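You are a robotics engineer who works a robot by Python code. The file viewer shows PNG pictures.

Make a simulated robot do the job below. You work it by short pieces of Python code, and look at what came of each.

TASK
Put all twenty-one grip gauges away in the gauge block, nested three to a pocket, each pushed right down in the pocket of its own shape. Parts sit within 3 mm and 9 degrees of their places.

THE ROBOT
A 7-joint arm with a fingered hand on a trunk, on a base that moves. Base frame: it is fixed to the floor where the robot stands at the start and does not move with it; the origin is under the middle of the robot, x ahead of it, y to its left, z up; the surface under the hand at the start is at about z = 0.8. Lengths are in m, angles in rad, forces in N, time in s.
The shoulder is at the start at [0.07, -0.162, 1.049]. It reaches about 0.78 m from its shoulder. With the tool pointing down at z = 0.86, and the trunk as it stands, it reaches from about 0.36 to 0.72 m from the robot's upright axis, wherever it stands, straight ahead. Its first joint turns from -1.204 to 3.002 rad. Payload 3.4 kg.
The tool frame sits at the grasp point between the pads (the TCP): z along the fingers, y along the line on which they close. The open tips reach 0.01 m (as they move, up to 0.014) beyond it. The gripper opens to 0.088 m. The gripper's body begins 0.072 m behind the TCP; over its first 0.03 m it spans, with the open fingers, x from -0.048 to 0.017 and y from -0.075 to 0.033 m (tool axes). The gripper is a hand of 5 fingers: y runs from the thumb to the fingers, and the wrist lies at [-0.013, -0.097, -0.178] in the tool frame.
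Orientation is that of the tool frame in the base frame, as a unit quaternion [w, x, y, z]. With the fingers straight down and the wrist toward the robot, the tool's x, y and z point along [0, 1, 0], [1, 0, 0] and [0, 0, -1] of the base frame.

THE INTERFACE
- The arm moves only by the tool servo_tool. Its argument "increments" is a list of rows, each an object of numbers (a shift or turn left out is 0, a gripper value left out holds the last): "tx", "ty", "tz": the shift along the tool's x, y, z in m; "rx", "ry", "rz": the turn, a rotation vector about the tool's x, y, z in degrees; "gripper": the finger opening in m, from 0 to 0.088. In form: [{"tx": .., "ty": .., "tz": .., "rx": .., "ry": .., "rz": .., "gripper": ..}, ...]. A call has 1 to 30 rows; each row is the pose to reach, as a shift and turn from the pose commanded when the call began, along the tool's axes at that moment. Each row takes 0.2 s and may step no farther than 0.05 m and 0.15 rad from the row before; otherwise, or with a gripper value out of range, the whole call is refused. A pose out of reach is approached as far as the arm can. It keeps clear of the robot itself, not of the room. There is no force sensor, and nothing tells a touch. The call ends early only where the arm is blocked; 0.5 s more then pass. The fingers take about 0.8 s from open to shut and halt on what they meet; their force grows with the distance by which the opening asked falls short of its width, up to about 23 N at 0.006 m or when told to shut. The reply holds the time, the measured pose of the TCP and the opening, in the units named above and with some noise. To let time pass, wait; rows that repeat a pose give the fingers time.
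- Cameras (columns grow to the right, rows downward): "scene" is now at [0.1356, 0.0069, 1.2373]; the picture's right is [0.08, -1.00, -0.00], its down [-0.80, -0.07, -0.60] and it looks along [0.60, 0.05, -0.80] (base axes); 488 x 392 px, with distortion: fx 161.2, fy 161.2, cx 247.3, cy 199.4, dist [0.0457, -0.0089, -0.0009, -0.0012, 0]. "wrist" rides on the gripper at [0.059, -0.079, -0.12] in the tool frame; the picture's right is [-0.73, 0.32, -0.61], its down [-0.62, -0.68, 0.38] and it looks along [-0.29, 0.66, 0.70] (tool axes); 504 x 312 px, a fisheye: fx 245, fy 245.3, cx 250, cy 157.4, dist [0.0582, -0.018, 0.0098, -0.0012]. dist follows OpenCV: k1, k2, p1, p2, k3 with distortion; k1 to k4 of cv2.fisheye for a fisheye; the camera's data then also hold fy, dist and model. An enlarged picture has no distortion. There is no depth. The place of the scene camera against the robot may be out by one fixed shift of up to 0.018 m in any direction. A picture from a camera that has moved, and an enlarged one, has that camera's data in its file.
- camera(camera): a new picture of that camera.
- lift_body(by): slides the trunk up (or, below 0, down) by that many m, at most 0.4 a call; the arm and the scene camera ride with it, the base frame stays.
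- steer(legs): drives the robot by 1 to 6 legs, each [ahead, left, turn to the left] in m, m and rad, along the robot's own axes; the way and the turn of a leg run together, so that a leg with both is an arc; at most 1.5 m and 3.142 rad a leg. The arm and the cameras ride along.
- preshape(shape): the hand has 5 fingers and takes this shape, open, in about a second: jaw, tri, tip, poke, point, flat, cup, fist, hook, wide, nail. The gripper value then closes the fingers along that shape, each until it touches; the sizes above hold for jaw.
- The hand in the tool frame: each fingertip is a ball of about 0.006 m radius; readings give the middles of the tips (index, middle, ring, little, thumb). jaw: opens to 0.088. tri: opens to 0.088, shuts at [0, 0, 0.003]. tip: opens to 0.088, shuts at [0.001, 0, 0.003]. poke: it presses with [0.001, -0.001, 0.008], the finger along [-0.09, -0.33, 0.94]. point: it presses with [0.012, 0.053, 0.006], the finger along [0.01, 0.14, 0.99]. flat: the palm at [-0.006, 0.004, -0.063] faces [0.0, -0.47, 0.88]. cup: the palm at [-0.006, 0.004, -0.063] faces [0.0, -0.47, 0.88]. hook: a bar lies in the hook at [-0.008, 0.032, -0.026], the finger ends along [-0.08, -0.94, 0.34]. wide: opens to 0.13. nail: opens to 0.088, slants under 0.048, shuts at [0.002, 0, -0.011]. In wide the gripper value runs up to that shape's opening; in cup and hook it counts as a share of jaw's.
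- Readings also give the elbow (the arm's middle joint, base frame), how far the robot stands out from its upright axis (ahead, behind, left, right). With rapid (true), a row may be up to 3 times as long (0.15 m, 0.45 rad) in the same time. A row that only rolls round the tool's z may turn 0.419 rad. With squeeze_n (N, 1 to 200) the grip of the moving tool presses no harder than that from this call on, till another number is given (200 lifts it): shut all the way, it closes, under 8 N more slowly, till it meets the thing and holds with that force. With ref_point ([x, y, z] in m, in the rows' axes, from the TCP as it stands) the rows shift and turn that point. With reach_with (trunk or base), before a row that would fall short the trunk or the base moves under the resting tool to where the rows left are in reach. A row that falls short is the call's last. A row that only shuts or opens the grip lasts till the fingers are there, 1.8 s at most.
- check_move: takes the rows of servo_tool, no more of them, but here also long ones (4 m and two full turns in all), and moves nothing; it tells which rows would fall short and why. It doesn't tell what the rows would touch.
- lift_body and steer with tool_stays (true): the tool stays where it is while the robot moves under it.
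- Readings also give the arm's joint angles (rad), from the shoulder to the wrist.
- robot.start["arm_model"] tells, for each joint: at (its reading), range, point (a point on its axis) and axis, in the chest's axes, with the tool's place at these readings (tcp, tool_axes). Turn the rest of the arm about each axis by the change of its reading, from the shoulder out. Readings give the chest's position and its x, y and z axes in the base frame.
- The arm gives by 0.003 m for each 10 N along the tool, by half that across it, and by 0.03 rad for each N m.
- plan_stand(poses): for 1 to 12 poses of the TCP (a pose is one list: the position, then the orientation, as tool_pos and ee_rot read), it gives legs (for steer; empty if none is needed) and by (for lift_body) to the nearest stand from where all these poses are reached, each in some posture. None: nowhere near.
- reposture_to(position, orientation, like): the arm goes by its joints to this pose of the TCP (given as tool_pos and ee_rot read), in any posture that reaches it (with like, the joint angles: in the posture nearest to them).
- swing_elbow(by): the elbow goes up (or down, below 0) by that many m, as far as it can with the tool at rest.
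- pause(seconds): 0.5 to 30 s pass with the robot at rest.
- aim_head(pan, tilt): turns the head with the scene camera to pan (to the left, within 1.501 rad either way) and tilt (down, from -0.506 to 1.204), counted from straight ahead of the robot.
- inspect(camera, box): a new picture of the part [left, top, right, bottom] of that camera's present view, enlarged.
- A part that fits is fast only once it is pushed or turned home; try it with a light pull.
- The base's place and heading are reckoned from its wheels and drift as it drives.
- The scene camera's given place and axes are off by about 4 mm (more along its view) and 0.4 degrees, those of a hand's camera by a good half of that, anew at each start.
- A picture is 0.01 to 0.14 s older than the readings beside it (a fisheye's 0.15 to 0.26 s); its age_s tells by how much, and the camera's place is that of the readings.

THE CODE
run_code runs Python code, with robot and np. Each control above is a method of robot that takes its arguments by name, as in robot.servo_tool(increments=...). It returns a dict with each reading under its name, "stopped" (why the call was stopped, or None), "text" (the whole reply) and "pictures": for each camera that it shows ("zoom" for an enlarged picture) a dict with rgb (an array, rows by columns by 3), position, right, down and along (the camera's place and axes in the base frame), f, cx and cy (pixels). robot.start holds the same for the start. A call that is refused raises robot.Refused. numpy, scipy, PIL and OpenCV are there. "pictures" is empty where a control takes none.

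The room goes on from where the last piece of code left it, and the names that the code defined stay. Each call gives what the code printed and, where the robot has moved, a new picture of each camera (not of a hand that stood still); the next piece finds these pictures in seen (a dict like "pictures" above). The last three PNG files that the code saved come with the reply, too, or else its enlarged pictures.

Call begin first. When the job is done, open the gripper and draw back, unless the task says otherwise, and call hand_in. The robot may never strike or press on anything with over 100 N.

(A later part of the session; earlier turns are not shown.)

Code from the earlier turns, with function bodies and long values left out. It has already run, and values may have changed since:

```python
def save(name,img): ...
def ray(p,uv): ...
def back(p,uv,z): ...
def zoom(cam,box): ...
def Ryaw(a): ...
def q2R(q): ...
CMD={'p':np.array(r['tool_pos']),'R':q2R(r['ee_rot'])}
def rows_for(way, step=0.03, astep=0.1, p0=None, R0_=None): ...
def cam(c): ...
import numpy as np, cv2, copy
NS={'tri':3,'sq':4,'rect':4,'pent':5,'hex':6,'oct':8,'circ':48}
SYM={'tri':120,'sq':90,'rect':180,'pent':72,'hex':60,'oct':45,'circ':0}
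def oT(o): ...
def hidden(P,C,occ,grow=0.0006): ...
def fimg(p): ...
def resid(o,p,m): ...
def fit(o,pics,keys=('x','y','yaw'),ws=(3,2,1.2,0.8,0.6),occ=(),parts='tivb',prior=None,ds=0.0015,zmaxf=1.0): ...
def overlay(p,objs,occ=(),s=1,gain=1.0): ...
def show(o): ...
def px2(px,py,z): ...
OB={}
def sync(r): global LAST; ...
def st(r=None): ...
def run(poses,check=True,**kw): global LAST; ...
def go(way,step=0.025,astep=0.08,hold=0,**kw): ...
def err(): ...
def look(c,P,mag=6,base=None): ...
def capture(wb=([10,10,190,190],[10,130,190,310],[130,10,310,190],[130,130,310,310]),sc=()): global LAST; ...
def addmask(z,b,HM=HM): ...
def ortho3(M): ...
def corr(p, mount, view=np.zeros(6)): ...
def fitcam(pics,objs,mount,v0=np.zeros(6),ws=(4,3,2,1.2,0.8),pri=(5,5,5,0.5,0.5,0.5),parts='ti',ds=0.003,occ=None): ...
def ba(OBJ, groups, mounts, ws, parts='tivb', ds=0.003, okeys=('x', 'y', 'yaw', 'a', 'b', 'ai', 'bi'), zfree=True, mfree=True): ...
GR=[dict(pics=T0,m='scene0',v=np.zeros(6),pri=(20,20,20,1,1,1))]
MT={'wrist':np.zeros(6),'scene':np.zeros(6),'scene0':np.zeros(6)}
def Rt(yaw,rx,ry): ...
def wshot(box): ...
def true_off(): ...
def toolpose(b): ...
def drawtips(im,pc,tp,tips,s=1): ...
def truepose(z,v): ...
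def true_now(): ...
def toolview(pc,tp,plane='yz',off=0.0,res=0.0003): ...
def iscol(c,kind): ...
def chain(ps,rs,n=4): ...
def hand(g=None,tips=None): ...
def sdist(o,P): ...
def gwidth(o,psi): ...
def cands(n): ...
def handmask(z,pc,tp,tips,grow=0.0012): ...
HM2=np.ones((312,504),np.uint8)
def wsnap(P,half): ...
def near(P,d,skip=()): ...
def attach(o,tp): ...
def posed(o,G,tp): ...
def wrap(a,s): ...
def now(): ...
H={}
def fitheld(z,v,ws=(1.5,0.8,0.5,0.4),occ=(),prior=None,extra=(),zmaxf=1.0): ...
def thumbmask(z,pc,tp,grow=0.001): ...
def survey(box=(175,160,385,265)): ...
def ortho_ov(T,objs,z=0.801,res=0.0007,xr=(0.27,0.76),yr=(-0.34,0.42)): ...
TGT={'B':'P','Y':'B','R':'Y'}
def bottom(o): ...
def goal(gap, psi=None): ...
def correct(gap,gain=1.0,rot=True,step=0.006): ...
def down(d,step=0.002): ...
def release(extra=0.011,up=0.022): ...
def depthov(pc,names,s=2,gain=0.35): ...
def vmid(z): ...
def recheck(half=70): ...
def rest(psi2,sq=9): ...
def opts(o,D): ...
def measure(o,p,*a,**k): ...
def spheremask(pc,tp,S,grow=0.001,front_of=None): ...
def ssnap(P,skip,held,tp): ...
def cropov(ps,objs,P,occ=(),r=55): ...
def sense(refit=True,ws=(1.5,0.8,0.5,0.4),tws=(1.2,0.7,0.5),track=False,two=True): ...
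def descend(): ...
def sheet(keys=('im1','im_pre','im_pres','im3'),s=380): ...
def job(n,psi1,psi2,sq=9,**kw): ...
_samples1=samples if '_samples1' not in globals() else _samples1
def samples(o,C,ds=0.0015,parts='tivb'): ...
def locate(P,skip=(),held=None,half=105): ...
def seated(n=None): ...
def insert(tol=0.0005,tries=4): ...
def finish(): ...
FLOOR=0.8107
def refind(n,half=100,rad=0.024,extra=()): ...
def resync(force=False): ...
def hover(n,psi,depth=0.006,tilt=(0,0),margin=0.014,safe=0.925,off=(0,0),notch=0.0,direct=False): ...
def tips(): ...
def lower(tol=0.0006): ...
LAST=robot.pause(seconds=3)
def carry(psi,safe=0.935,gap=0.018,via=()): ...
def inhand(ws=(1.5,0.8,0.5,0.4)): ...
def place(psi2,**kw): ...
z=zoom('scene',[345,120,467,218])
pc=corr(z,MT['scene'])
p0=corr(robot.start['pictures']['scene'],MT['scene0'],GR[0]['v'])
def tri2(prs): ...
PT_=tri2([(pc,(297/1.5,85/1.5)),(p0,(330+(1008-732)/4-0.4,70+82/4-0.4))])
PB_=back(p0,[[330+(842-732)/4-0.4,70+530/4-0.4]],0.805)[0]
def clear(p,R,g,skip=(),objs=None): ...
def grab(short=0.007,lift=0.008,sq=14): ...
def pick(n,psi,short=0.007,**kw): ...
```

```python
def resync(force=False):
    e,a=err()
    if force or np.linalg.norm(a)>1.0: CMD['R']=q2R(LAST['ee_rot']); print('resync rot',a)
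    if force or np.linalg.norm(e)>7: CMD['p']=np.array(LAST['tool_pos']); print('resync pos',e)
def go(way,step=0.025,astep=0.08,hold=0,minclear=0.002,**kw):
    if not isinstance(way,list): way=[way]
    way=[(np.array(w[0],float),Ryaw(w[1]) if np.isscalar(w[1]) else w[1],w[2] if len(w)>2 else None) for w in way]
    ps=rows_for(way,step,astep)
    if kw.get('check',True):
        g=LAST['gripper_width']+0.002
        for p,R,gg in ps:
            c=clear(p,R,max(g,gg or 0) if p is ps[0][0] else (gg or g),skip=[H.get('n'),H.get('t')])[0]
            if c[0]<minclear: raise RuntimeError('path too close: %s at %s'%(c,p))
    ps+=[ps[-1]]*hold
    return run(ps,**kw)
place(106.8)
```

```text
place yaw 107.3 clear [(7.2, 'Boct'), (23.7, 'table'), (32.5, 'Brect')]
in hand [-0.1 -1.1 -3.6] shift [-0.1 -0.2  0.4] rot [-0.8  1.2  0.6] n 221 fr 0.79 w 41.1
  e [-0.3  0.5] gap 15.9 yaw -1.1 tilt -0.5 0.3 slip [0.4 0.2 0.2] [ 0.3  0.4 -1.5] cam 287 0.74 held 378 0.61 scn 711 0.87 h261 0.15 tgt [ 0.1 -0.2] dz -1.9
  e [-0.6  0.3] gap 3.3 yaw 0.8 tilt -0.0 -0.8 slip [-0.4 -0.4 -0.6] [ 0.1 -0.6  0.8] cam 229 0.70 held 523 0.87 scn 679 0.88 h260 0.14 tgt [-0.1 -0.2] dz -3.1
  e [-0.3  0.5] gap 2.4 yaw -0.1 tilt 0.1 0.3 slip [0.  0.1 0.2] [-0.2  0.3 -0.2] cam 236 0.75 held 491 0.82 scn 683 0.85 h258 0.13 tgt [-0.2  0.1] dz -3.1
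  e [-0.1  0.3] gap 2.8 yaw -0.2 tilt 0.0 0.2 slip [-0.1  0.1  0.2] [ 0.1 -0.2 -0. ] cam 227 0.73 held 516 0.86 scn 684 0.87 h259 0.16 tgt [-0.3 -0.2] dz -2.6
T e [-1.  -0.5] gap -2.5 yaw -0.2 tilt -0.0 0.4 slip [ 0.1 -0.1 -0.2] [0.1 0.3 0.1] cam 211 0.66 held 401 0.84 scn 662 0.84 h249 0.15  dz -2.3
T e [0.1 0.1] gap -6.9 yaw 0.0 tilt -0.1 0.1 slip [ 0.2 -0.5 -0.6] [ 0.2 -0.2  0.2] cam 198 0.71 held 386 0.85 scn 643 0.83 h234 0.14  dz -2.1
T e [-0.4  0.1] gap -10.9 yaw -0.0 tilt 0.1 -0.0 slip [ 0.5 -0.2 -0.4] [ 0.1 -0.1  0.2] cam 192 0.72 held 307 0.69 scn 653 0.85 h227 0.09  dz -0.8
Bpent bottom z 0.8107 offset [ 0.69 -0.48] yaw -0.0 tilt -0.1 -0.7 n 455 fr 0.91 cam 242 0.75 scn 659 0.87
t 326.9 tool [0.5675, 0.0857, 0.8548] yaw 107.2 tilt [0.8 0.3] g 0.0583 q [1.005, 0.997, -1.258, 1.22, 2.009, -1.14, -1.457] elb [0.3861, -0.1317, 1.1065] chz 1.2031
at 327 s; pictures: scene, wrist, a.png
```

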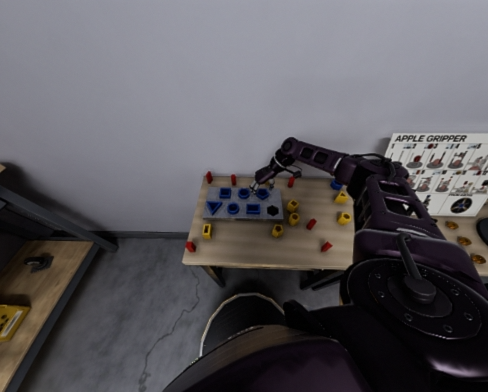

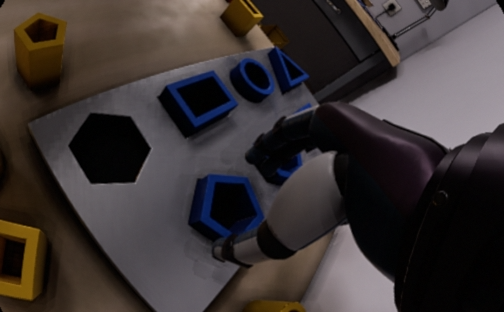

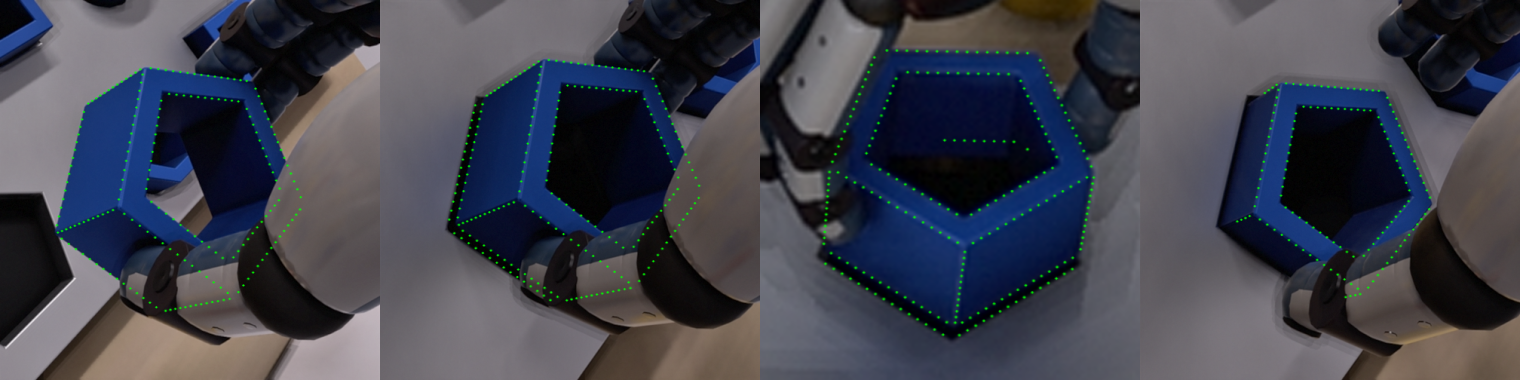

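```python
def opt(n,psis,tl,depth=0.0075,margin=0.012):
    o=OB[n]
    for psi in psis:
        s='%s %5.0f:'%(n,psi)
        for t in tl:
            lo,hi=gwidth(o,psi); R=Rt(psi,*t); u=np.array([np.cos(np.radians(psi)),np.sin(np.radians(psi)),0])
            c=oT(o)+u*(lo+hi)/2-[0,0,depth]-R[:,2]*0.003
            cl=[k for k in clear(c,R,hi-lo+margin,skip=[n]) if k[1]!='table'][0]
            s+=' %s %3.0f %-6s|'%(t,cl[0]*1e3,cl[1])
        print(s)
print(Rt(0,0,-20)[:,2])
tl=[(0,0),(-8,0),(0,-12),(0,-20),(0,-28),(-6,-20),(0,20)]
opt('Bhex',[-13.4,46.6],tl); opt('Ycirc',[0,45,60,75,90],tl); opt('Rrect',[-19.3,70.7],tl); opt('Rhex',[-9.3,50.7,110.7],tl); opt('Roct',[-2.6,42.4,87.4],tl)
```

```text
[ 0.         -0.34202014 -0.93969262]
Bhex   -13: (0, 0)   3 wall  | (-8, 0)   8 wall  | (0, -12)   1 wall  | (0, -20)   0 wall  | (0, -28)  -1 wall  | (-6, -20)   4 wall  | (0, 20) -17 poster|
Bhex    47: (0, 0) -40 poster| (-8, 0) -33 poster| (0, -12) -17 poster| (0, -20)   0 poster| (0, -28)  16 poster| (-6, -20)  -7 poster| (0, 20) -16 poster|
Ycirc     0: (0, 0) -12 wall  | (-8, 0)  -7 wall  | (0, -12) -12 wall  | (0, -20) -12 wall  | (0, -28) -12 wall  | (-6, -20)  -8 wall  | (0, 20) -12 wall  |
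Ycirc    45: (0, 0) -11 wall  | (-8, 0)  -4 wall  | (0, -12)   1 wall  | (0, -20)   6 wall  | (0, -28)   9 wall  | (-6, -20)   9 wall  | (0, 20) -29 wall  |
Ycirc    60: (0, 0) -12 wall  | (-8, 0)  -7 wall  | (0, -12)   3 wall  | (0, -20)  12 wall  | (0, -28)  16 wall  | (-6, -20)  15 wall  | (0, 20) -34 wall  |
Ycirc    75: (0, 0) -10 wall  | (-8, 0)  -8 wall  | (0, -12)   6 wall  | (0, -20)  14 wall  | (0, -28)  21 wall  | (-6, -20)  15 wall  | (0, 20) -52 wall  |
Ycirc    90: (0, 0) -18 wall  | (-8, 0) -19 wall  | (0, -12)  10 wall  | (0, -20)  17 wall  | (0, -28)  25 wall  | (-6, -20)  17 wall  | (0, 20) -79 wall  |
Rrect   -19: (0, 0)  -3 wall  | (-8, 0)   2 wall  | (0, -12)  -5 wall  | (0, -20)  -7 wall  | (0, -28)  -8 wall  | (-6, -20)  -3 wall  | (0, 20)   1 wall  |
Rrect    71: (0, 0)  -8 wall  | (-8, 0)  -5 wall  | (0, -12)   8 wall  | (0, -20)  16 wall  | (0, -28)  23 wall  | (-6, -20)  18 wall  | (0, 20) -40 wall  |
Rhex    -9: (0, 0)   7 wall  | (-8, 0)  12 wall  | (0, -12)   6 wall  | (0, -20)   5 wall  | (0, -28)   5 wall  | (-6, -20)   9 wall  | (0, 20)   9 wall  |
Rhex    51: (0, 0)   2 wall  | (-8, 0)   9 wall  | (0, -12)  15 wall  | (0, -20)  25 wall  | (0, -28)  29 wall  | (-6, -20)  29 wall  | (0, 20) -17 wall  |
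Rhex   111: (0, 0) -37 wall  | (-8, 0) -46 wall  | (0, -12)  -2 wall  | (0, -20)  21 wall  | (0, -28)  28 K     | (-6, -20)  12 wall  | (0, 20) -94 wall  |
Roct    -3: (0, 0)  12 wall  | (-8, 0)  17 wall  | (0, -12)  11 wall  | (0, -20)  11 wall  | (0, -28)  11 wall  | (-6, -20)  15 wall  | (0, 20)  12 wall  |
Roct    42: (0, 0)   9 wall  | (-8, 0)  17 wall  | (0, -12)  21 wall  | (0, -20)  27 wall  | (0, -28)  30 wall  | (-6, -20)  30 wall  | (0, 20)  -8 wall  |
Roct    87: (0, 0)   6 wall  | (-8, 0)   7 wall  | (0, -12)  29 wall  | (0, -20)  36 wall  | (0, -28)  39 K     | (-6, -20)  37 wall  | (0, 20) -55 wall  |
at 327 s; pictures: none, as the robot has not moved
```

```python
go(([*CMD['p'][:2],0.935],CMD['R']),step=0.02)
go(([0.56,-0.1,0.935],Rt(55,0,-28))); st()
pick('Bhex',46.6,tilt=(0,-28),depth=0.0072,safe=0.91)
```

```text
t 331.7 tool [0.5617, -0.101, 0.9346] yaw 54.6 tilt [ 21.8 -15.7] g 0.0583 q [0.953, 1.733, -1.429, 1.983, 0.848, -0.417, 0.089] elb [0.2559, -0.27, 1.2178] chz 1.2026  
clear [(10.7, 'table'), (16.6, 'poster'), (20.4, 'wall')]
hand err [-1.4 -0.7 -4. ] part off [0.9 0.2 0.8] -0.4 n 239 fr 0.85
hand err [-1.3  1.  -0.1] part off [ 1.  -0.6 -0.8] -0.8 n 224 fr 0.83
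hand err [-0.9 -0.8  2. ] part off [ 0.2  1.  -2.8] -0.7 n 170 fr 0.82
hand err [ 0.3 -1.5 -1.1] part off [ 0.1 -0.5 -0.4] -1.0 n 146 fr 0.78
hand err [ 0.2 -1.9 -1.5] part off [ 0.  -0.1  2.4] -0.9 n 162 fr 0.81
off in tool axes [-0.  -0.4  1.6]
width 41.7 of 46.5 [[7.1, 26.6, 2.8], [-6.9, 27.6, 3.2], [0.7, -27.3, 2.3]]
in hand [-2.9 -0.7 -4.7] shift [ 0.5 -1.1  0.3] rot [0.5 0.2 0.9] n 302 fr 0.94 w 41.5
t 342.5 tool [0.636, -0.2594, 0.8303] yaw 46.3 tilt [ 19.6 -18.9] g 0.0415 q [0.466, 1.419, -1.136, 1.031, 2.74, -0.269, -1.855] elb [0.3008, -0.2365, 1.1436] chz 1.2045
at 343 s; pictures: scene, wrist, a.png
```

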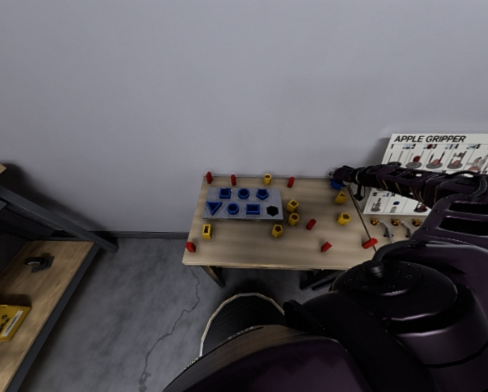

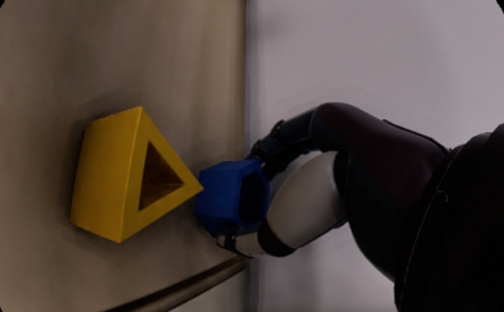

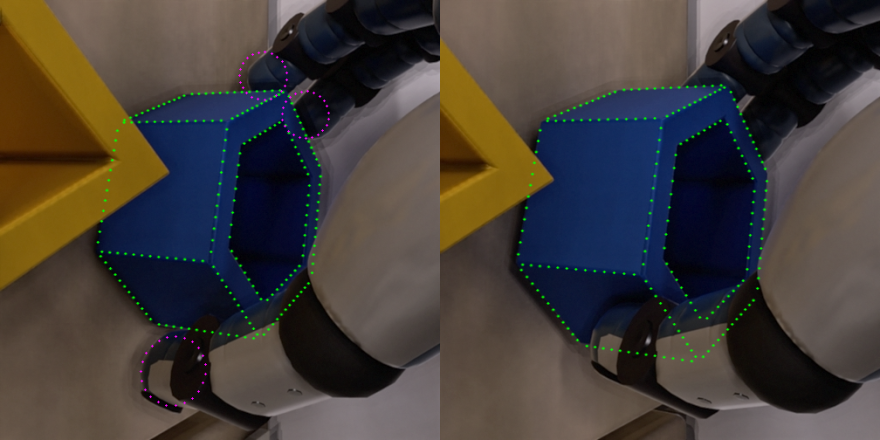

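```python
try:
    go(([*CMD['p'][:2],0.905],CMD['R']),step=0.015)
    go(([0.56,-0.12,0.935],Rt(55,0,-28))); st()
    place(88.7)
except RuntimeError as e: print('ERR',e)
```

```text
t 346.0 tool [0.5623, -0.1201, 0.9359] yaw 54.6 tilt [ 22.1 -15.7] g 0.0413 q [0.593, 1.775, -1.161, 1.941, 0.81, -0.291, 0.168] elb [0.2525, -0.2649, 1.2434] chz 1.2062  
place yaw 89.7 clear [(4.1, 'Brect'), (19.5, 'table'), (26.2, 'Yoct')]
in hand [-3.2 -0.6 -4.5] shift [-0.3  0.1  0.2] rot [ 0.  -0.4 -1.1] n 301 fr 0.93 w 41.2
  e [-0.7 -1. ] gap 13.7 yaw 0.5 tilt -0.2 -0.0 slip [0.2 0.  0.2] [-0.2 -0.1  0.5] cam 354 0.72 held 402 0.86 scn 569 0.86 h64 0.21 tgt [-0.1 -0.1] dz -4.1
  e [-0.5 -0.7] gap 7.7 yaw 0.4 tilt 0.1 0.2 slip [ 0.1 -0.3 -0.3] [ 0.1  0.2 -0.1] cam 308 0.68 held 405 0.88 scn 563 0.86 h62 0.14 tgt [-0.3 -0.1] dz -0.6
  e [-0.6 -0.2] gap 2.2 yaw 0.7 tilt 0.2 -0.2 slip [-0.   0.1  0.1] [ 0.1 -0.3  0.2] cam 270 0.62 held 339 0.74 scn 553 0.84 h63 0.22 tgt [-0.2 -0.2] dz -0.8
  e [-0.2  0.3] gap 0.2 yaw -0.5 tilt -0.0 0.1 slip [-0.2  0.2  0.3] [-0.3  0.2 -0.1] cam 236 0.59 held 304 0.67 scn 554 0.84 h60 0.09 tgt [-0.3 -0.2] dz -2.9
  e [-1.1 -0.4] gap 2.7 yaw -0.5 tilt -0.1 0.1 slip [ 0.1 -0.2 -0.2] [ 0.1 -0.   0. ] cam 259 0.66 held 389 0.85 scn 557 0.85 h61 0.10 tgt [-0.3 -0.1] dz -2.9
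  e [-0.4  0.4] gap 3.0 yaw -0.5 tilt -0.2 0.0 slip [0.  0.1 0.1] [ 0.  0. -0.] cam 286 0.72 held 393 0.87 scn 565 0.86 h63 0.13 tgt [-0.3 -0.1] dz -2.2
T e [0.2 0.2] gap -1.8 yaw -0.6 tilt -0.2 0.7 slip [-0.6 -0.  -0.2] [ 0.1  0.7 -0.1] cam 243 0.62 held 230 0.80 scn 560 0.85 h40 0.14  dz -1.5
T e [0.7 0.1] gap -4.1 yaw -0.1 tilt 0.0 -0.5 slip [-0.1 -0.1 -0.2] [ 0.  -0.6  0.4] cam 227 0.59 held 212 0.76 scn 566 0.86 h41 0.09  dz -1.7
T e [0.8 0.4] gap -9.8 yaw 0.2 tilt 0.6 -0.4 slip [-0.1 -0.6 -0.4] [-0.  -0.4  0.8] cam 202 0.59 held 187 0.78 scn 556 0.86 h21 0.18  dz 0.2
Bhex bottom z 0.8109 offset [-0.26 -0.46] yaw 0.3 tilt -0.1 0.1 n 317 fr 0.87 cam 307 0.75 scn 545 0.86
t 361.7 tool [0.4869, 0.0476, 0.8527] yaw 89.8 tilt [26.7 -0.2] g 0.0578 q [0.305, 1.436, -0.949, 2.061, 0.831, -0.319, -0.363] elb [0.2974, -0.24, 1.1532] chz 1.2071
at 362 s; pictures: scene, wrist, a.png
```

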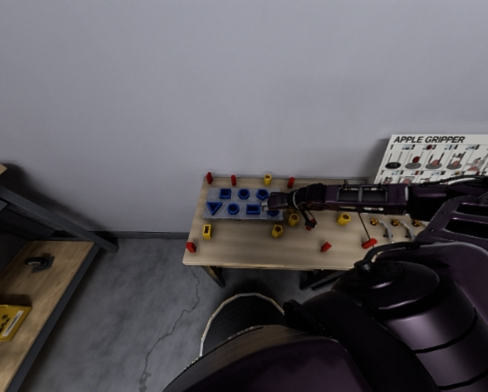

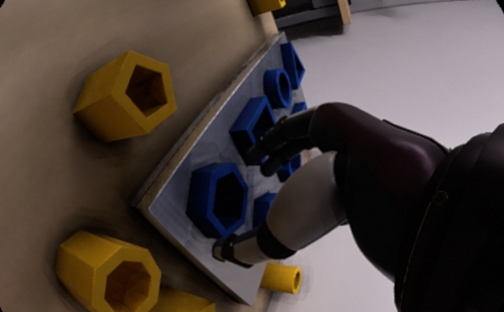

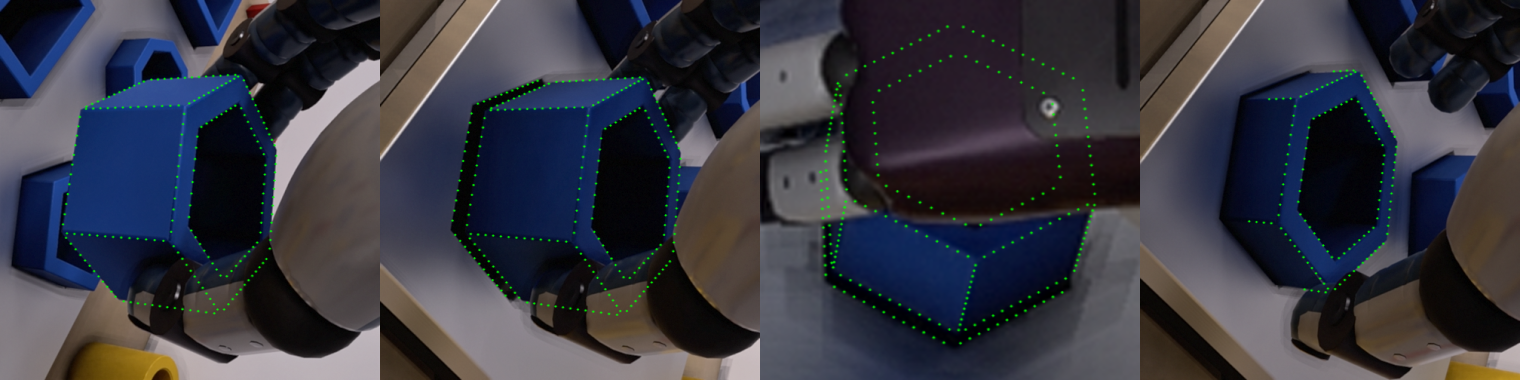

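```python
def remap(names,poses,keys=('x','y','yaw')):
    PP=[]
    for p,y in poses:
        go((p,y),hold=1); resync(); b=cam('wrist'); zs=[]; objs=[o for o in OB.values() if o['kind']!='K' and not o.get('covered')]
        for box in ([40,100,220,280],[120,10,300,190],[130,130,310,310]):
            z=zoom('wrist',box); addmask(z,b,HM2); z['base']=b; z['mask']&=handmask(z,corr(z,MT['wrist']),toolpose(b),LAST['fingertips']); zs.append(z)
        PP.append([zs,'wrist',vmid(zs[0]),(0.5,0.5,0.5,0.04,0.04,0.04)])
        s=look('scene',[0.53,0.167,0.83],6); s['mask']=spheremask(corr(s,MT['scene']),now(),hand(tips=LAST['fingertips'])); PP.append([[s],'scene',np.zeros(6),(1,1,1,0.03,0.03,0.03)])
    for it in range(2):
        objs=[o for o in OB.values() if o['kind']!='K' and not o.get('covered')]; pcs=[]
        for g in PP:
            v,n,fr=fitcam(g[0],objs,MT[g[1]],v0=g[2],ws=(3,2,1.2,0.8,0.5) if it==0 else (1,0.6,0.5),pri=g[3],parts='tiv',ds=0.002); g[2]=v
            if it: print(g[1],v.round(2),n,round(fr,2))
            pcs+=[corr(z,MT[g[1]],v) for z in g[0]]
        for n in names:
            o=OB[n]; q=fit(o,pcs,keys,ws=(1.2,0.8,0.5),occ=objs,parts='tiv',ds=0.001); OB[n]=q
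            if it:
                qz=fit(q,pcs,('x','y','z','yaw'),ws=(1.2,0.8,0.5),occ=objs,parts='tiv',ds=0.001); P=OB['P'+q['shape']]
                print(n,'off',((oT(q)-oT(P))[:2]*1e3).round(2),'yaw %.1f'%wrap(q['yaw']-P['yaw'],SYM[q['shape']]),'n',q['n'],'fr %.2f'%q['frac'],'bottom %.4f'%(qz['z']-qz['h']))
    return pcs
go(([*CMD['p'][:2],0.935],CMD['R']),step=0.02)
pcs=remap(['B'+s for s in NS],[([0.55,0.08,0.93],50),([0.55,0.2,0.93],95),([0.55,0.24,0.93],35)])
save('a.png',np.zeros((8,8,3))); st()
for s in NS: cands('Y'+s)
```

```text
wrist [ 0.16 -1.33 -1.25 -0.02 -0.12  0.12] 1625 0.87
scene [-0.34  0.17 -0.13 -0.02 -0.03  0.01] 1376 0.93
wrist [ 2.06  0.25 -0.83 -0.14  0.08  0.01] 1435 0.87
scene [-0.19  0.06 -0.2  -0.02 -0.03  0.02] 1385 0.93
wrist [ 0.46  0.31  1.78 -0.08  0.13  0.11] 988 0.87
scene [ 0.12  0.24 -0.12 -0.02 -0.    0.02] 1147 0.85
Btri off [-1.03  0.07] yaw 0.1 n 2675 fr 0.99 bottom 0.8108
Bsq off [-0.32  0.46] yaw -0.0 n 2467 fr 0.97 bottom 0.8108
Brect off [-0.03 -0.15] yaw 0.4 n 1742 fr 0.92 bottom 0.8107
Bpent off [ 0.66 -0.48] yaw 0.3 n 1331 fr 0.99 bottom 0.8110
Bhex off [-0.11 -0.55] yaw 0.5 n 1078 fr 0.90 bottom 0.8104
Boct off [-0.14  0.26] yaw 0.8 n 2219 fr 0.96 bottom 0.8109
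Bcirc off [0.42 0.46] yaw 0.0 n 1593 fr 0.88 bottom 0.8104
t 372.2 tool [0.5529, 0.2396, 0.9281] yaw 34.7 tilt [ 0.4 -0.1] g 0.0578 q [0.911, 0.756, -1.012, 1.84, 0.688, -1.278, 0.775] elb [0.3994, -0.0723, 1.068] chz 1.2078  
Ytri  | -11 notch 27 poster | 49 flat 12 poster | 109 notch -37 poster
Ysq  | 45  17 K | 135  12 Yoct
Yrect  | 2 long 22 Btri | 92 short 28 table
Ypent  | -8 flat 19 K | 28 notch 17 K | 64 flat 28 table | 100 notch 28 table | 136 flat 24 K
Yhex  | 8  28 table | 68  28 table | 128  28 table
Yoct  | -19  -1 Ysq | 26  6 Ysq | 71  10 K | 116  12 K
Ycirc  | -15  -9 wall | 0  -12 wall | 15  -12 wall | 30  -9 wall | 45  -11 wall | 60  -12 wall | 75  -10 wall | 90  -18 wall | 105  -43 wall | 120  -64 wall
at 372 s; pictures: scene, wrist, a.png
```

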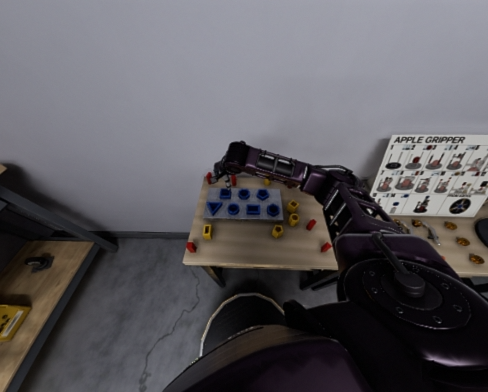

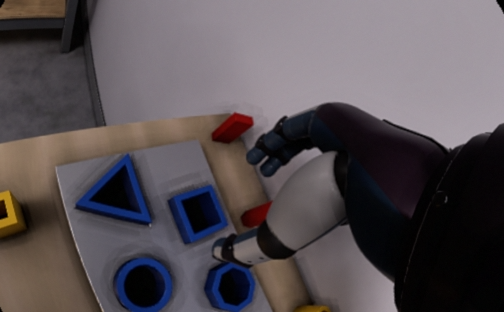

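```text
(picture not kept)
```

```python
if pick('Yrect',1.6,depth=0.0055): place(88.8)
```

```text
clear [(21.4, 'Btri'), (22.9, 'K'), (29.4, 'table')]
hand err [ 2.8  1.6 -5.2] part off [-1.6 -0.   0.4] -0.1 n 237 fr 0.92
hand err [ 1.9  2.7 -4.4] part off [ 0.6 -0.4 -0.2] -0.4 n 168 fr 0.77
hand err [ 3.6  1.9 -3.6] part off [-0.5 -0.6  0.5] -0.4 n 164 fr 0.77
hand err [ 3.9  1.7 -4.3] part off [-1.4 -1.1  0.4] -0.3 n 165 fr 0.79
off in tool axes [-0.3  1.   1.4]
width 35.9 of 40.9 [[7.0, 24.0, 2.8], [-7.3, 24.0, 3.8], [-0.2, -25.5, 1.7]]
in hand [ 0.6 -0.1 -3.4] shift [0.3 0.9 0.5] rot [0.3 0.6 0.6] n 296 fr 0.92 w 36.2
t 381.7 tool [0.3945, 0.2969, 0.848] yaw 1.6 tilt [ 0.  -0.2] g 0.0362 q [1.613, 0.115, -2.363, 1.977, 0.81, -1.368, 2.594] elb [0.4176, 0.137, 1.2073] chz 1.2138  
place yaw 89.9 clear [(2.6, 'Brect'), (19.1, 'Bcirc'), (20.6, 'Bhex')]
in hand [ 0.9 -0.5 -3.7] shift [ 0.3 -0.4 -0.3] rot [-0.2  0.6  0.4] n 308 fr 0.95 w 36.4
  e [-0.1  0.1] gap 17.1 yaw -0.7 tilt -0.3 1.6 slip [-0.8  0.3  1.6] [-0.1  1.7 -0.9] cam 437 0.86 held 396 0.66 scn 676 0.88 h242 0.20 tgt [ 0. -0.] dz 0.7
  e [-1.1 -0.7] gap 3.0 yaw 0.0 tilt -0.6 -1.3 slip [ 0.4 -0.  -1.1] [ 0.4 -1.5  0.3] cam 397 0.84 held 465 0.77 scn 626 0.86 h241 0.29 tgt [-0.1 -0. ] dz -1.4
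  e [-0.2 -0.9] gap 1.8 yaw -0.6 tilt -0.0 -0.2 slip [-0.6  1.3  2.5] [ 0.5 -0.  -0.3] cam 215 0.50 held 311 0.51 scn 608 0.86 h246 0.31 tgt [0.5 0.2] dz 0.3
  e [ 1.3 -0.2] gap 2.9 yaw 0.5 tilt 0.6 -0.3 slip [ 0.8 -1.5 -2.9] [-0.7 -0.   0.3] cam 336 0.69 held 554 0.92 scn 617 0.85 h242 0.14 tgt [ 0.4 -0.1] dz -2.1
  e [-0.1  0.4] gap 2.2 yaw 0.4 tilt 0.5 -0.0 slip [-0.3  0.4  0.6] [ 0.2  0.2 -0.1] cam 401 0.83 held 557 0.93 scn 616 0.86 h242 0.10 tgt [-0.  -0.2] dz -1.9
T e [-0.7 -0.3] gap -3.1 yaw 0.1 tilt 0.7 0.2 slip [ 0.1  0.1 -0.1] [-0.2  0.3 -0.2] cam 368 0.73 held 429 0.90 scn 612 0.86 h231 0.13  dz -2.1
T e [-0.8 -0.5] gap -8.6 yaw 0.1 tilt 0.8 0.3 slip [-0.   0.2  0.1] [-0.3  0.4 -0.2] cam 373 0.75 held 411 0.90 scn 608 0.87 h221 0.13  dz -2.4
T e [0.5 0.3] gap -20.4 yaw 0.2 tilt 0.6 0.2 slip [ 0.2  0.  -0. ] [-0.2  0.2 -0.2] cam 347 0.77 held 375 0.93 scn 574 0.85 h193 0.17  dz -3.3
T e [0.5 0.1] gap -26.0 yaw 0.1 tilt 0.8 0.1 slip [0.2 0.1 0. ] [-0.3  0.1 -0.2] cam 314 0.73 held 342 0.90 scn 568 0.86 h179 0.15  dz -1.6
Yrect bottom z 0.8107 offset [ 1.03 -1.05] yaw 0.2 tilt 0.1 -0.1 n 392 fr 0.91 cam 384 0.77 scn 600 0.84
t 400.3 tool [0.4925, 0.1254, 0.8735] yaw 88.6 tilt [1.6 1. ] g 0.0521 q [1.587, 1.147, -2.162, 1.826, 1.932, -0.431, -0.796] elb [0.3828, -0.1643, 1.1933] chz 1.2047
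at 400 s; pictures: scene, wrist, a.png
```

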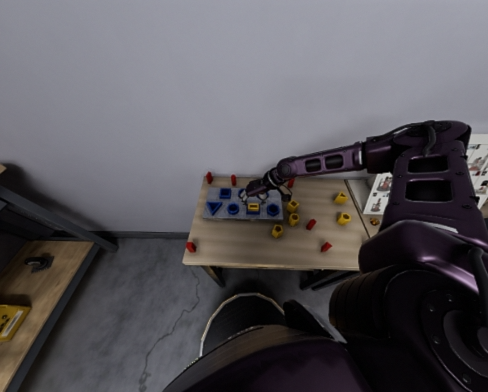

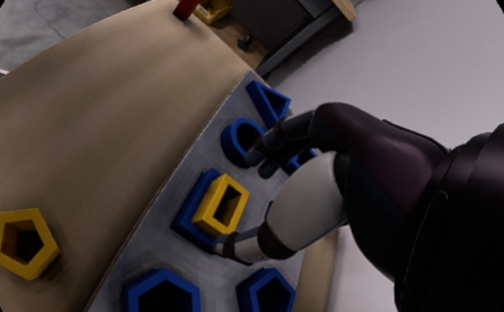

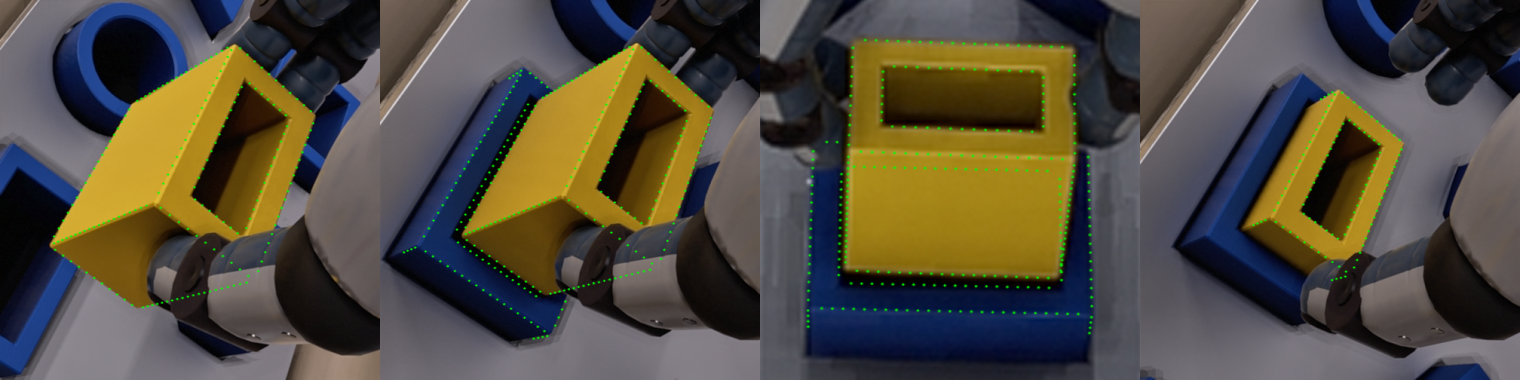

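```python
def resync(force=False):
    global LAST
    e,a=err()
    if np.linalg.norm(a)>0.6 or np.linalg.norm(e)>3.2:
        LAST=robot.pause(seconds=0.5); e,a=err()
    if force or np.linalg.norm(a)>0.7: CMD['R']=q2R(LAST['ee_rot']); print('resync rot',a)
    if force or np.linalg.norm(e)>4: CMD['p']=CMD['p']+e*0.0007; print('resync pos',e)
def locate(P,skip=(),held=None,half=105):
    z=wsnap(P,half); objs=near(P,0.17,list(skip)+['K']); occ=objs+([held] if held else []); v0=vmid(z); best=None
    w1=(2.5,1.5,0.8,0.5,0.4); r=z['along']*2.0
    for i,(d,ws) in enumerate((((0,0,0),w1),(-r,w1),(r,w1),((0,0,2.0),w1),((0,0,0),(4,3,2,1.3,0.8,0.5,0.4)),((0,0,-2),w1))):
        res=fitcam([z],objs,MT['wrist'],v0=v0+np.r_[d,0,0,0],ws=ws,pri=(0.4,0.4,0.4,0.03,0.03,0.03),parts='tiv',ds=0.002,occ=occ)
        if best is None or res[1]>best[1]: best=res
        if best[2]>0.78 or (i>=2 and best[2]>0.68): break
    return (z,)+best
def touchup(n):
    # refit a seated ring after something was put in it
    o=OB[n]; z1,v,k,fr=locate(oT(o),skip=[n],half=115); pc=corr(z1,MT['wrist'],v)
    ps,ks,frs=ssnap(oT(o),[n],None,truepose(z1,v)); ex=[ps] if ks>80 and frs>0.45 else []
    q=fit(o,[pc]+ex,('x','y','yaw'),ws=(1.5,1,0.6,0.5),occ=[m for m in near(oT(o),0.12,['K']) if m['kind']!='P' and TGT[o['kind']]+o['shape']!=m['name']],parts='tiv',ds=0.001,prior=dict(x=0.5,y=0.5,yaw=1))
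    if q['frac']>0.5: OB[n]=q
    return q
def finish():
    release(); q=seated(); n=H['n']
    ok=abs(q['z']-q['h']-FLOOR)<0.0012 and q['frac']>0.5
    OB[n]=q; OB[n]['done']=ok
    if ok: OB[n].update(z=FLOOR+q['h'],tx=0.,ty=0.)
    if q['kind']=='B': OB[H['t']]['covered']=True
    else: touchup('B'+q['shape'])
    if q['kind']=='R': touchup('Y'+q['shape'])
    if not ok: print('CHECK SEATING')
    return q
o=OB['Brect']; q=touchup('Brect'); print((oT(q)-oT(o))*1e3,q['frac'])
if pick('Ypent',99.6,depth=0.0055,notch=0.0042,margin=0.016): place(106.8)
```

```text
[ 0.01822122 -0.40673403  0.        ] 0.4089935760171306
clear [(29.4, 'table'), (31.6, 'Yoct'), (40.7, 'K')]
hand err [ 0.2  1.4 -3.2] part off [0.3 0.5 0.9] -0.2 n 167 fr 0.76
hand err [-0.   0.6 -2.6] part off [0.2 0.5 0.3] -0.7 n 165 fr 0.89
hand err [ 0.4  1.  -0.3] part off [ 0.9 -0.  -0.9] -0.7 n 145 fr 0.81
off in tool axes [-0.4  0.4 -1. ]
width 27.5 of 31.6 [[7.1, 20.2, 2.5], [-7.2, 19.2, 3.6], [0.4, -18.2, 2.2]]
in hand [-0.   0.7 -3.7] shift [-0.5  0.9 -2.2] rot [0.3 0.1 3.1] n 204 fr 0.81 w 27.4
t 411.0 tool [0.4019, 0.0381, 0.8476] yaw 99.3 tilt [-0.   0.1] g 0.0274 q [1.485, 1.454, -2.183, 2.028, 1.939, -0.525, -1.157] elb [0.3189, -0.231, 1.1833] chz 1.2047  
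place yaw 110.2 clear [(1.4, 'Bpent'), (21.8, 'Boct'), (37.1, 'Brect')]
in hand [ 0.   0.9 -3.5] shift [0.  0.1 0.2] rot [ 0.4 -0.5 -0.4] n 231 fr 0.91 w 26.8
  e [-3.8 -0. ] gap 15.5 yaw -0.8 tilt -0.2 -0.1 slip [-0.2  0.3  0.1] [-0.2  0.2 -1.2] cam 467 0.77 held 442 0.86 scn 835 0.82 h220 0.15 tgt [ 0. -0.] dz -2.4
  e [0.2 0.4] gap 4.1 yaw -0.5 tilt -0.5 -0.0 slip [-0.2  0.3  0.4] [ 0.3  0.1 -0.3] cam 434 0.74 held 414 0.81 scn 783 0.80 h219 0.20 tgt [ 0.  -0.1] dz -1.9
T e [ 0.7 -0.3] gap -2.4 yaw -0.4 tilt -0.1 -0.1 slip [ 0.3 -0.5 -0.7] [-0.2 -0.2  0.1] cam 382 0.68 held 338 0.84 scn 773 0.79 h205 0.16  dz -2.0
T e [0.4 0.3] gap -7.4 yaw -0.3 tilt -0.4 -0.1 slip [ 0.2 -0.1 -0.2] [-0.  -0.1  0.2] cam 372 0.69 held 290 0.78 scn 759 0.78 h191 0.19  dz -1.5
T e [ 0.8 -0.2] gap -18.3 yaw -0.3 tilt -0.4 -0.1 slip [ 0.2 -0.4 -0.6] [-0.1 -0.1  0.2] cam 314 0.64 held 254 0.81 scn 742 0.80 h159 0.10  dz -1.8
T e [-0.3 -0.2] gap -27.2 yaw -0.9 tilt -0.3 -0.1 slip [-0.1 -0.9 -0.8] [-0.1 -0.1 -0.3] cam 295 0.70 held 240 0.87 scn 723 0.80 h141 0.11  dz -1.5
Ypent bottom z 0.8107 offset [ 0.94 -0.54] yaw 0.9 tilt 0.2 -0.2 n 303 fr 0.92 cam 382 0.69 scn 768 0.78
t 427.3 tool [0.569, 0.0846, 0.8708] yaw 109.0 tilt [-0.3  0.3] g 0.0435 q [1.328, 0.988, -1.803, 1.18, 2.349, -1.031, -1.62] elb [0.4038, -0.1233, 1.1596] chz 1.2142
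at 427 s; pictures: scene, wrist, a.png
```

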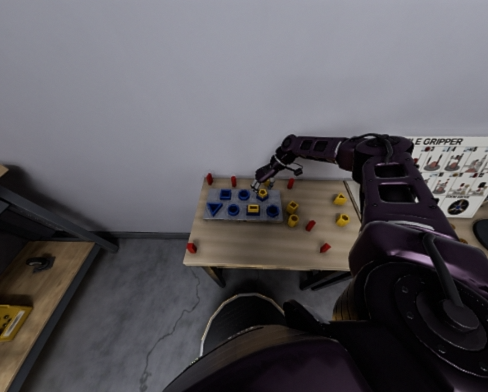

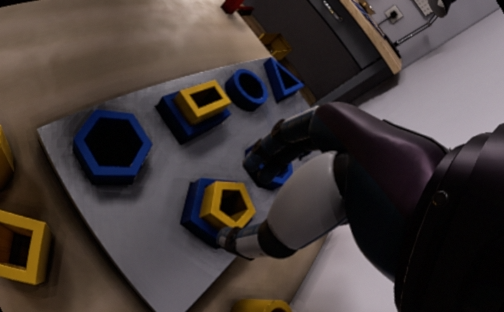

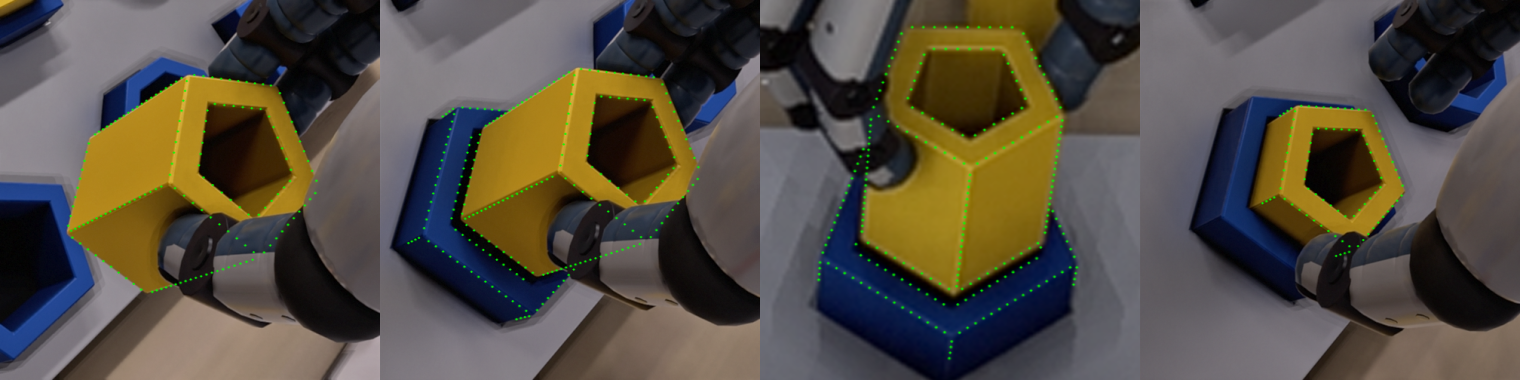

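```python
def samples(o,C,ds=0.0015,parts='tivb'):
    D,D2,ty=_samples1(o,C,ds,parts); k=np.ones(len(D),bool)
    if 'vis' in o: k&=D[:,3]*o['h']<=o['vis']
    if o.get('filled'): k&=D[:,0]==0
    return D[k],D2[k],ty[k]
def finish():
    release(); q=seated(); n=H['n']
    ok=abs(q['z']-q['h']-FLOOR)<0.0012 and q['frac']>0.5
    OB[n]=q; OB[n]['done']=ok
    if ok: OB[n].update(z=FLOOR+q['h'],tx=0.,ty=0.)
    OB[H['t']]['covered' if q['kind']=='B' else 'filled']=True
    if q['kind']!='B': touchup('B'+q['shape'])
    if q['kind']=='R': touchup('Y'+q['shape'])
    if not ok: print('CHECK SEATING')
    return q
for n in ('Brect','Bpent'):
    OB[n]['filled']=True; o=OB[n]; q=touchup(n); print(((oT(q)-oT(o))*1e3).round(2),round(q['frac'],2))
if pick('Yoct',70.7,depth=0.0055): place(88.8)
```

```text
[-0.01 -0.45  0.  ] 0.62
[-0.49  0.17  0.  ] 0.77
clear [(11.1, 'K'), (11.6, 'Rpent'), (17.5, 'Bhex')]
hand err [-2.2  0.5 -2.5] part off [ 0.  -1.1  0.6] 0.1 n 186 fr 0.82
hand err [ 0.7  1.  -2.8] part off [ 0.   0.2 -0. ] 0.1 n 160 fr 0.79
hand err [-0.8  1.2 -2.2] part off [ 1.2 -0.3  0.3] 0.0 n 144 fr 0.80
hand err [-1.6  1.3 -2. ] part off [1.5 0.5 0.1] 0.1 n 149 fr 0.81
hand err [ 0.2  1.5 -1.7] part off [ 0.5 -0.8  0.3] -0.1 n 157 fr 0.82
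hand err [-0.1  1.  -1.8] part off [-0.5 -0.8  0.4] -0.1 n 152 fr 0.81
off in tool axes [-0.3 -0.3 -0.1]
width 29.2 of 34.2 [[8.1, 20.0, 4.2], [-8.2, 20.2, 3.1], [-0.1, -21.9, 1.9]]
in hand [ 1.  -0.4 -1.9] shift [ 0.7 -0.7  0.5] rot [-0.6  1.  -2.3] n 245 fr 0.88 w 28.9
t 439.1 tool [0.4498, -0.0325, 0.8486] yaw 70.5 tilt [ 0.2 -0.3] g 0.0289 q [1.292, 1.62, -1.998, 1.936, 1.922, -0.372, -0.908] elb [0.276, -0.2591, 1.194] chz 1.2083  
place yaw 87.4 clear [(3.6, 'Boct'), (21.8, 'Bsq'), (23.0, 'Bpent')]
resync rot [-0.35 -0.3  -0.54]
resync pos [ 1.9 -2.1 -3.1]
in hand [ 0.9 -0.8 -1.9] shift [-0.1 -0.4  0.1] rot [-0.1 -2.2 -1.8] n 249 fr 0.88 w 29.1
  e [ 2.3 -2. ] gap 17.0 yaw -1.8 tilt -0.9 -0.0 slip [0.3 0.8 0.5] [ 0.9 -0.3 -1.8] cam 519 0.82 held 463 0.81 scn 706 0.88 h264 0.18 tgt [ 0.1 -0.1] dz -0.5
  e [ 1.8 -0.8] gap 4.2 yaw 0.8 tilt 0.6 2.3 slip [-0.1  0.1  0.3] [-0.2  2.1  0.7] cam 459 0.80 held 504 0.90 scn 702 0.88 h247 0.14 tgt [-0.  -0.1] dz -0.1
  e [-1.8 -0.6] gap 2.7 yaw -0.9 tilt -0.7 -1.5 slip [ 0.2  0.2 -0.4] [ 0.5 -1.4 -1. ] cam 440 0.79 held 489 0.87 scn 709 0.87 h245 0.11 tgt [-0.1  0. ] dz -0.3
  e [-0.1 -0.9] gap 1.8 yaw 0.1 tilt 0.6 0.4 slip [ 0.1 -0.4  0.1] [-0.4  0.5  0.4] cam 460 0.82 held 533 0.89 scn 708 0.87 h269 0.12 tgt [ 0. -0.] dz -0.9
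  e [-1.1 -0. ] gap 3.4 yaw -0.6 tilt -0.5 -2.1 slip [ 0.3  0.2 -0.2] [ 0.2 -2.2 -0.7] cam 465 0.82 held 495 0.86 scn 713 0.89 h247 0.14 tgt [-0.  0.] dz -0.3
  e [1.7 0.2] gap 2.0 yaw 0.3 tilt 0.5 2.1 slip [-0.2 -0.1  0.4] [-0.3  2.3  0.3] cam 449 0.79 held 498 0.86 scn 693 0.85 h264 0.14 tgt [0.2 0. ] dz -0.4
  e [-0.3 -0.1] gap 3.2 yaw 0.2 tilt 0.3 -0.8 slip [-0.   0.   0.1] [-0.3 -0.7  0.2] cam 442 0.79 held 525 0.90 scn 709 0.89 h269 0.14 tgt [-0.2 -0.1] dz 0.4
T e [-0.5 -0.9] gap -3.2 yaw 0.6 tilt 0.3 -0.6 slip [ 0.1  0.3 -0.5] [-0.1  0.2  0.4] cam 436 0.79 held 392 0.88 scn 714 0.87 h229 0.16  dz -0.3
T e [-0.5 -0.7] gap -9.1 yaw -0.5 tilt 0.3 0.1 slip [-0.1 -0.  -0. ] [ 0.   0.8 -0.6] cam 384 0.76 held 357 0.80 scn 708 0.86 h232 0.16  dz -0.7
T e [0.1 0.9] gap -19.5 yaw -0.4 tilt 0.2 -0.9 slip [ 0.2  0.2 -0.2] [ 0.  -0.1 -0.6] cam 296 0.66 held 309 0.91 scn 695 0.86 h177 0.12  dz -0.3
T e [-0.9 -0.7] gap -27.5 yaw -1.1 tilt 0.2 -0.5 slip [ 0.2 -0.1 -0.4] [ 0.1  0.2 -1.2] cam 272 0.70 held 277 0.93 scn 681 0.86 h142 0.11  dz -0.5
Yoct bottom z 0.8104 offset [0.7 0.1] yaw 0.9 tilt -0.0 -0.1 n 336 fr 0.97 cam 355 0.69 scn 692 0.87
t 462.3 tool [0.5718, 0.1651, 0.8732] yaw 84.0 tilt [-0.2  0.1] g 0.0456 q [1.229, 0.96, -1.585, 1.429, 1.881, -0.731, -0.792] elb [0.4053, -0.1148, 1.1384] chz 1.204
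at 462 s; pictures: scene, wrist, a.png
```

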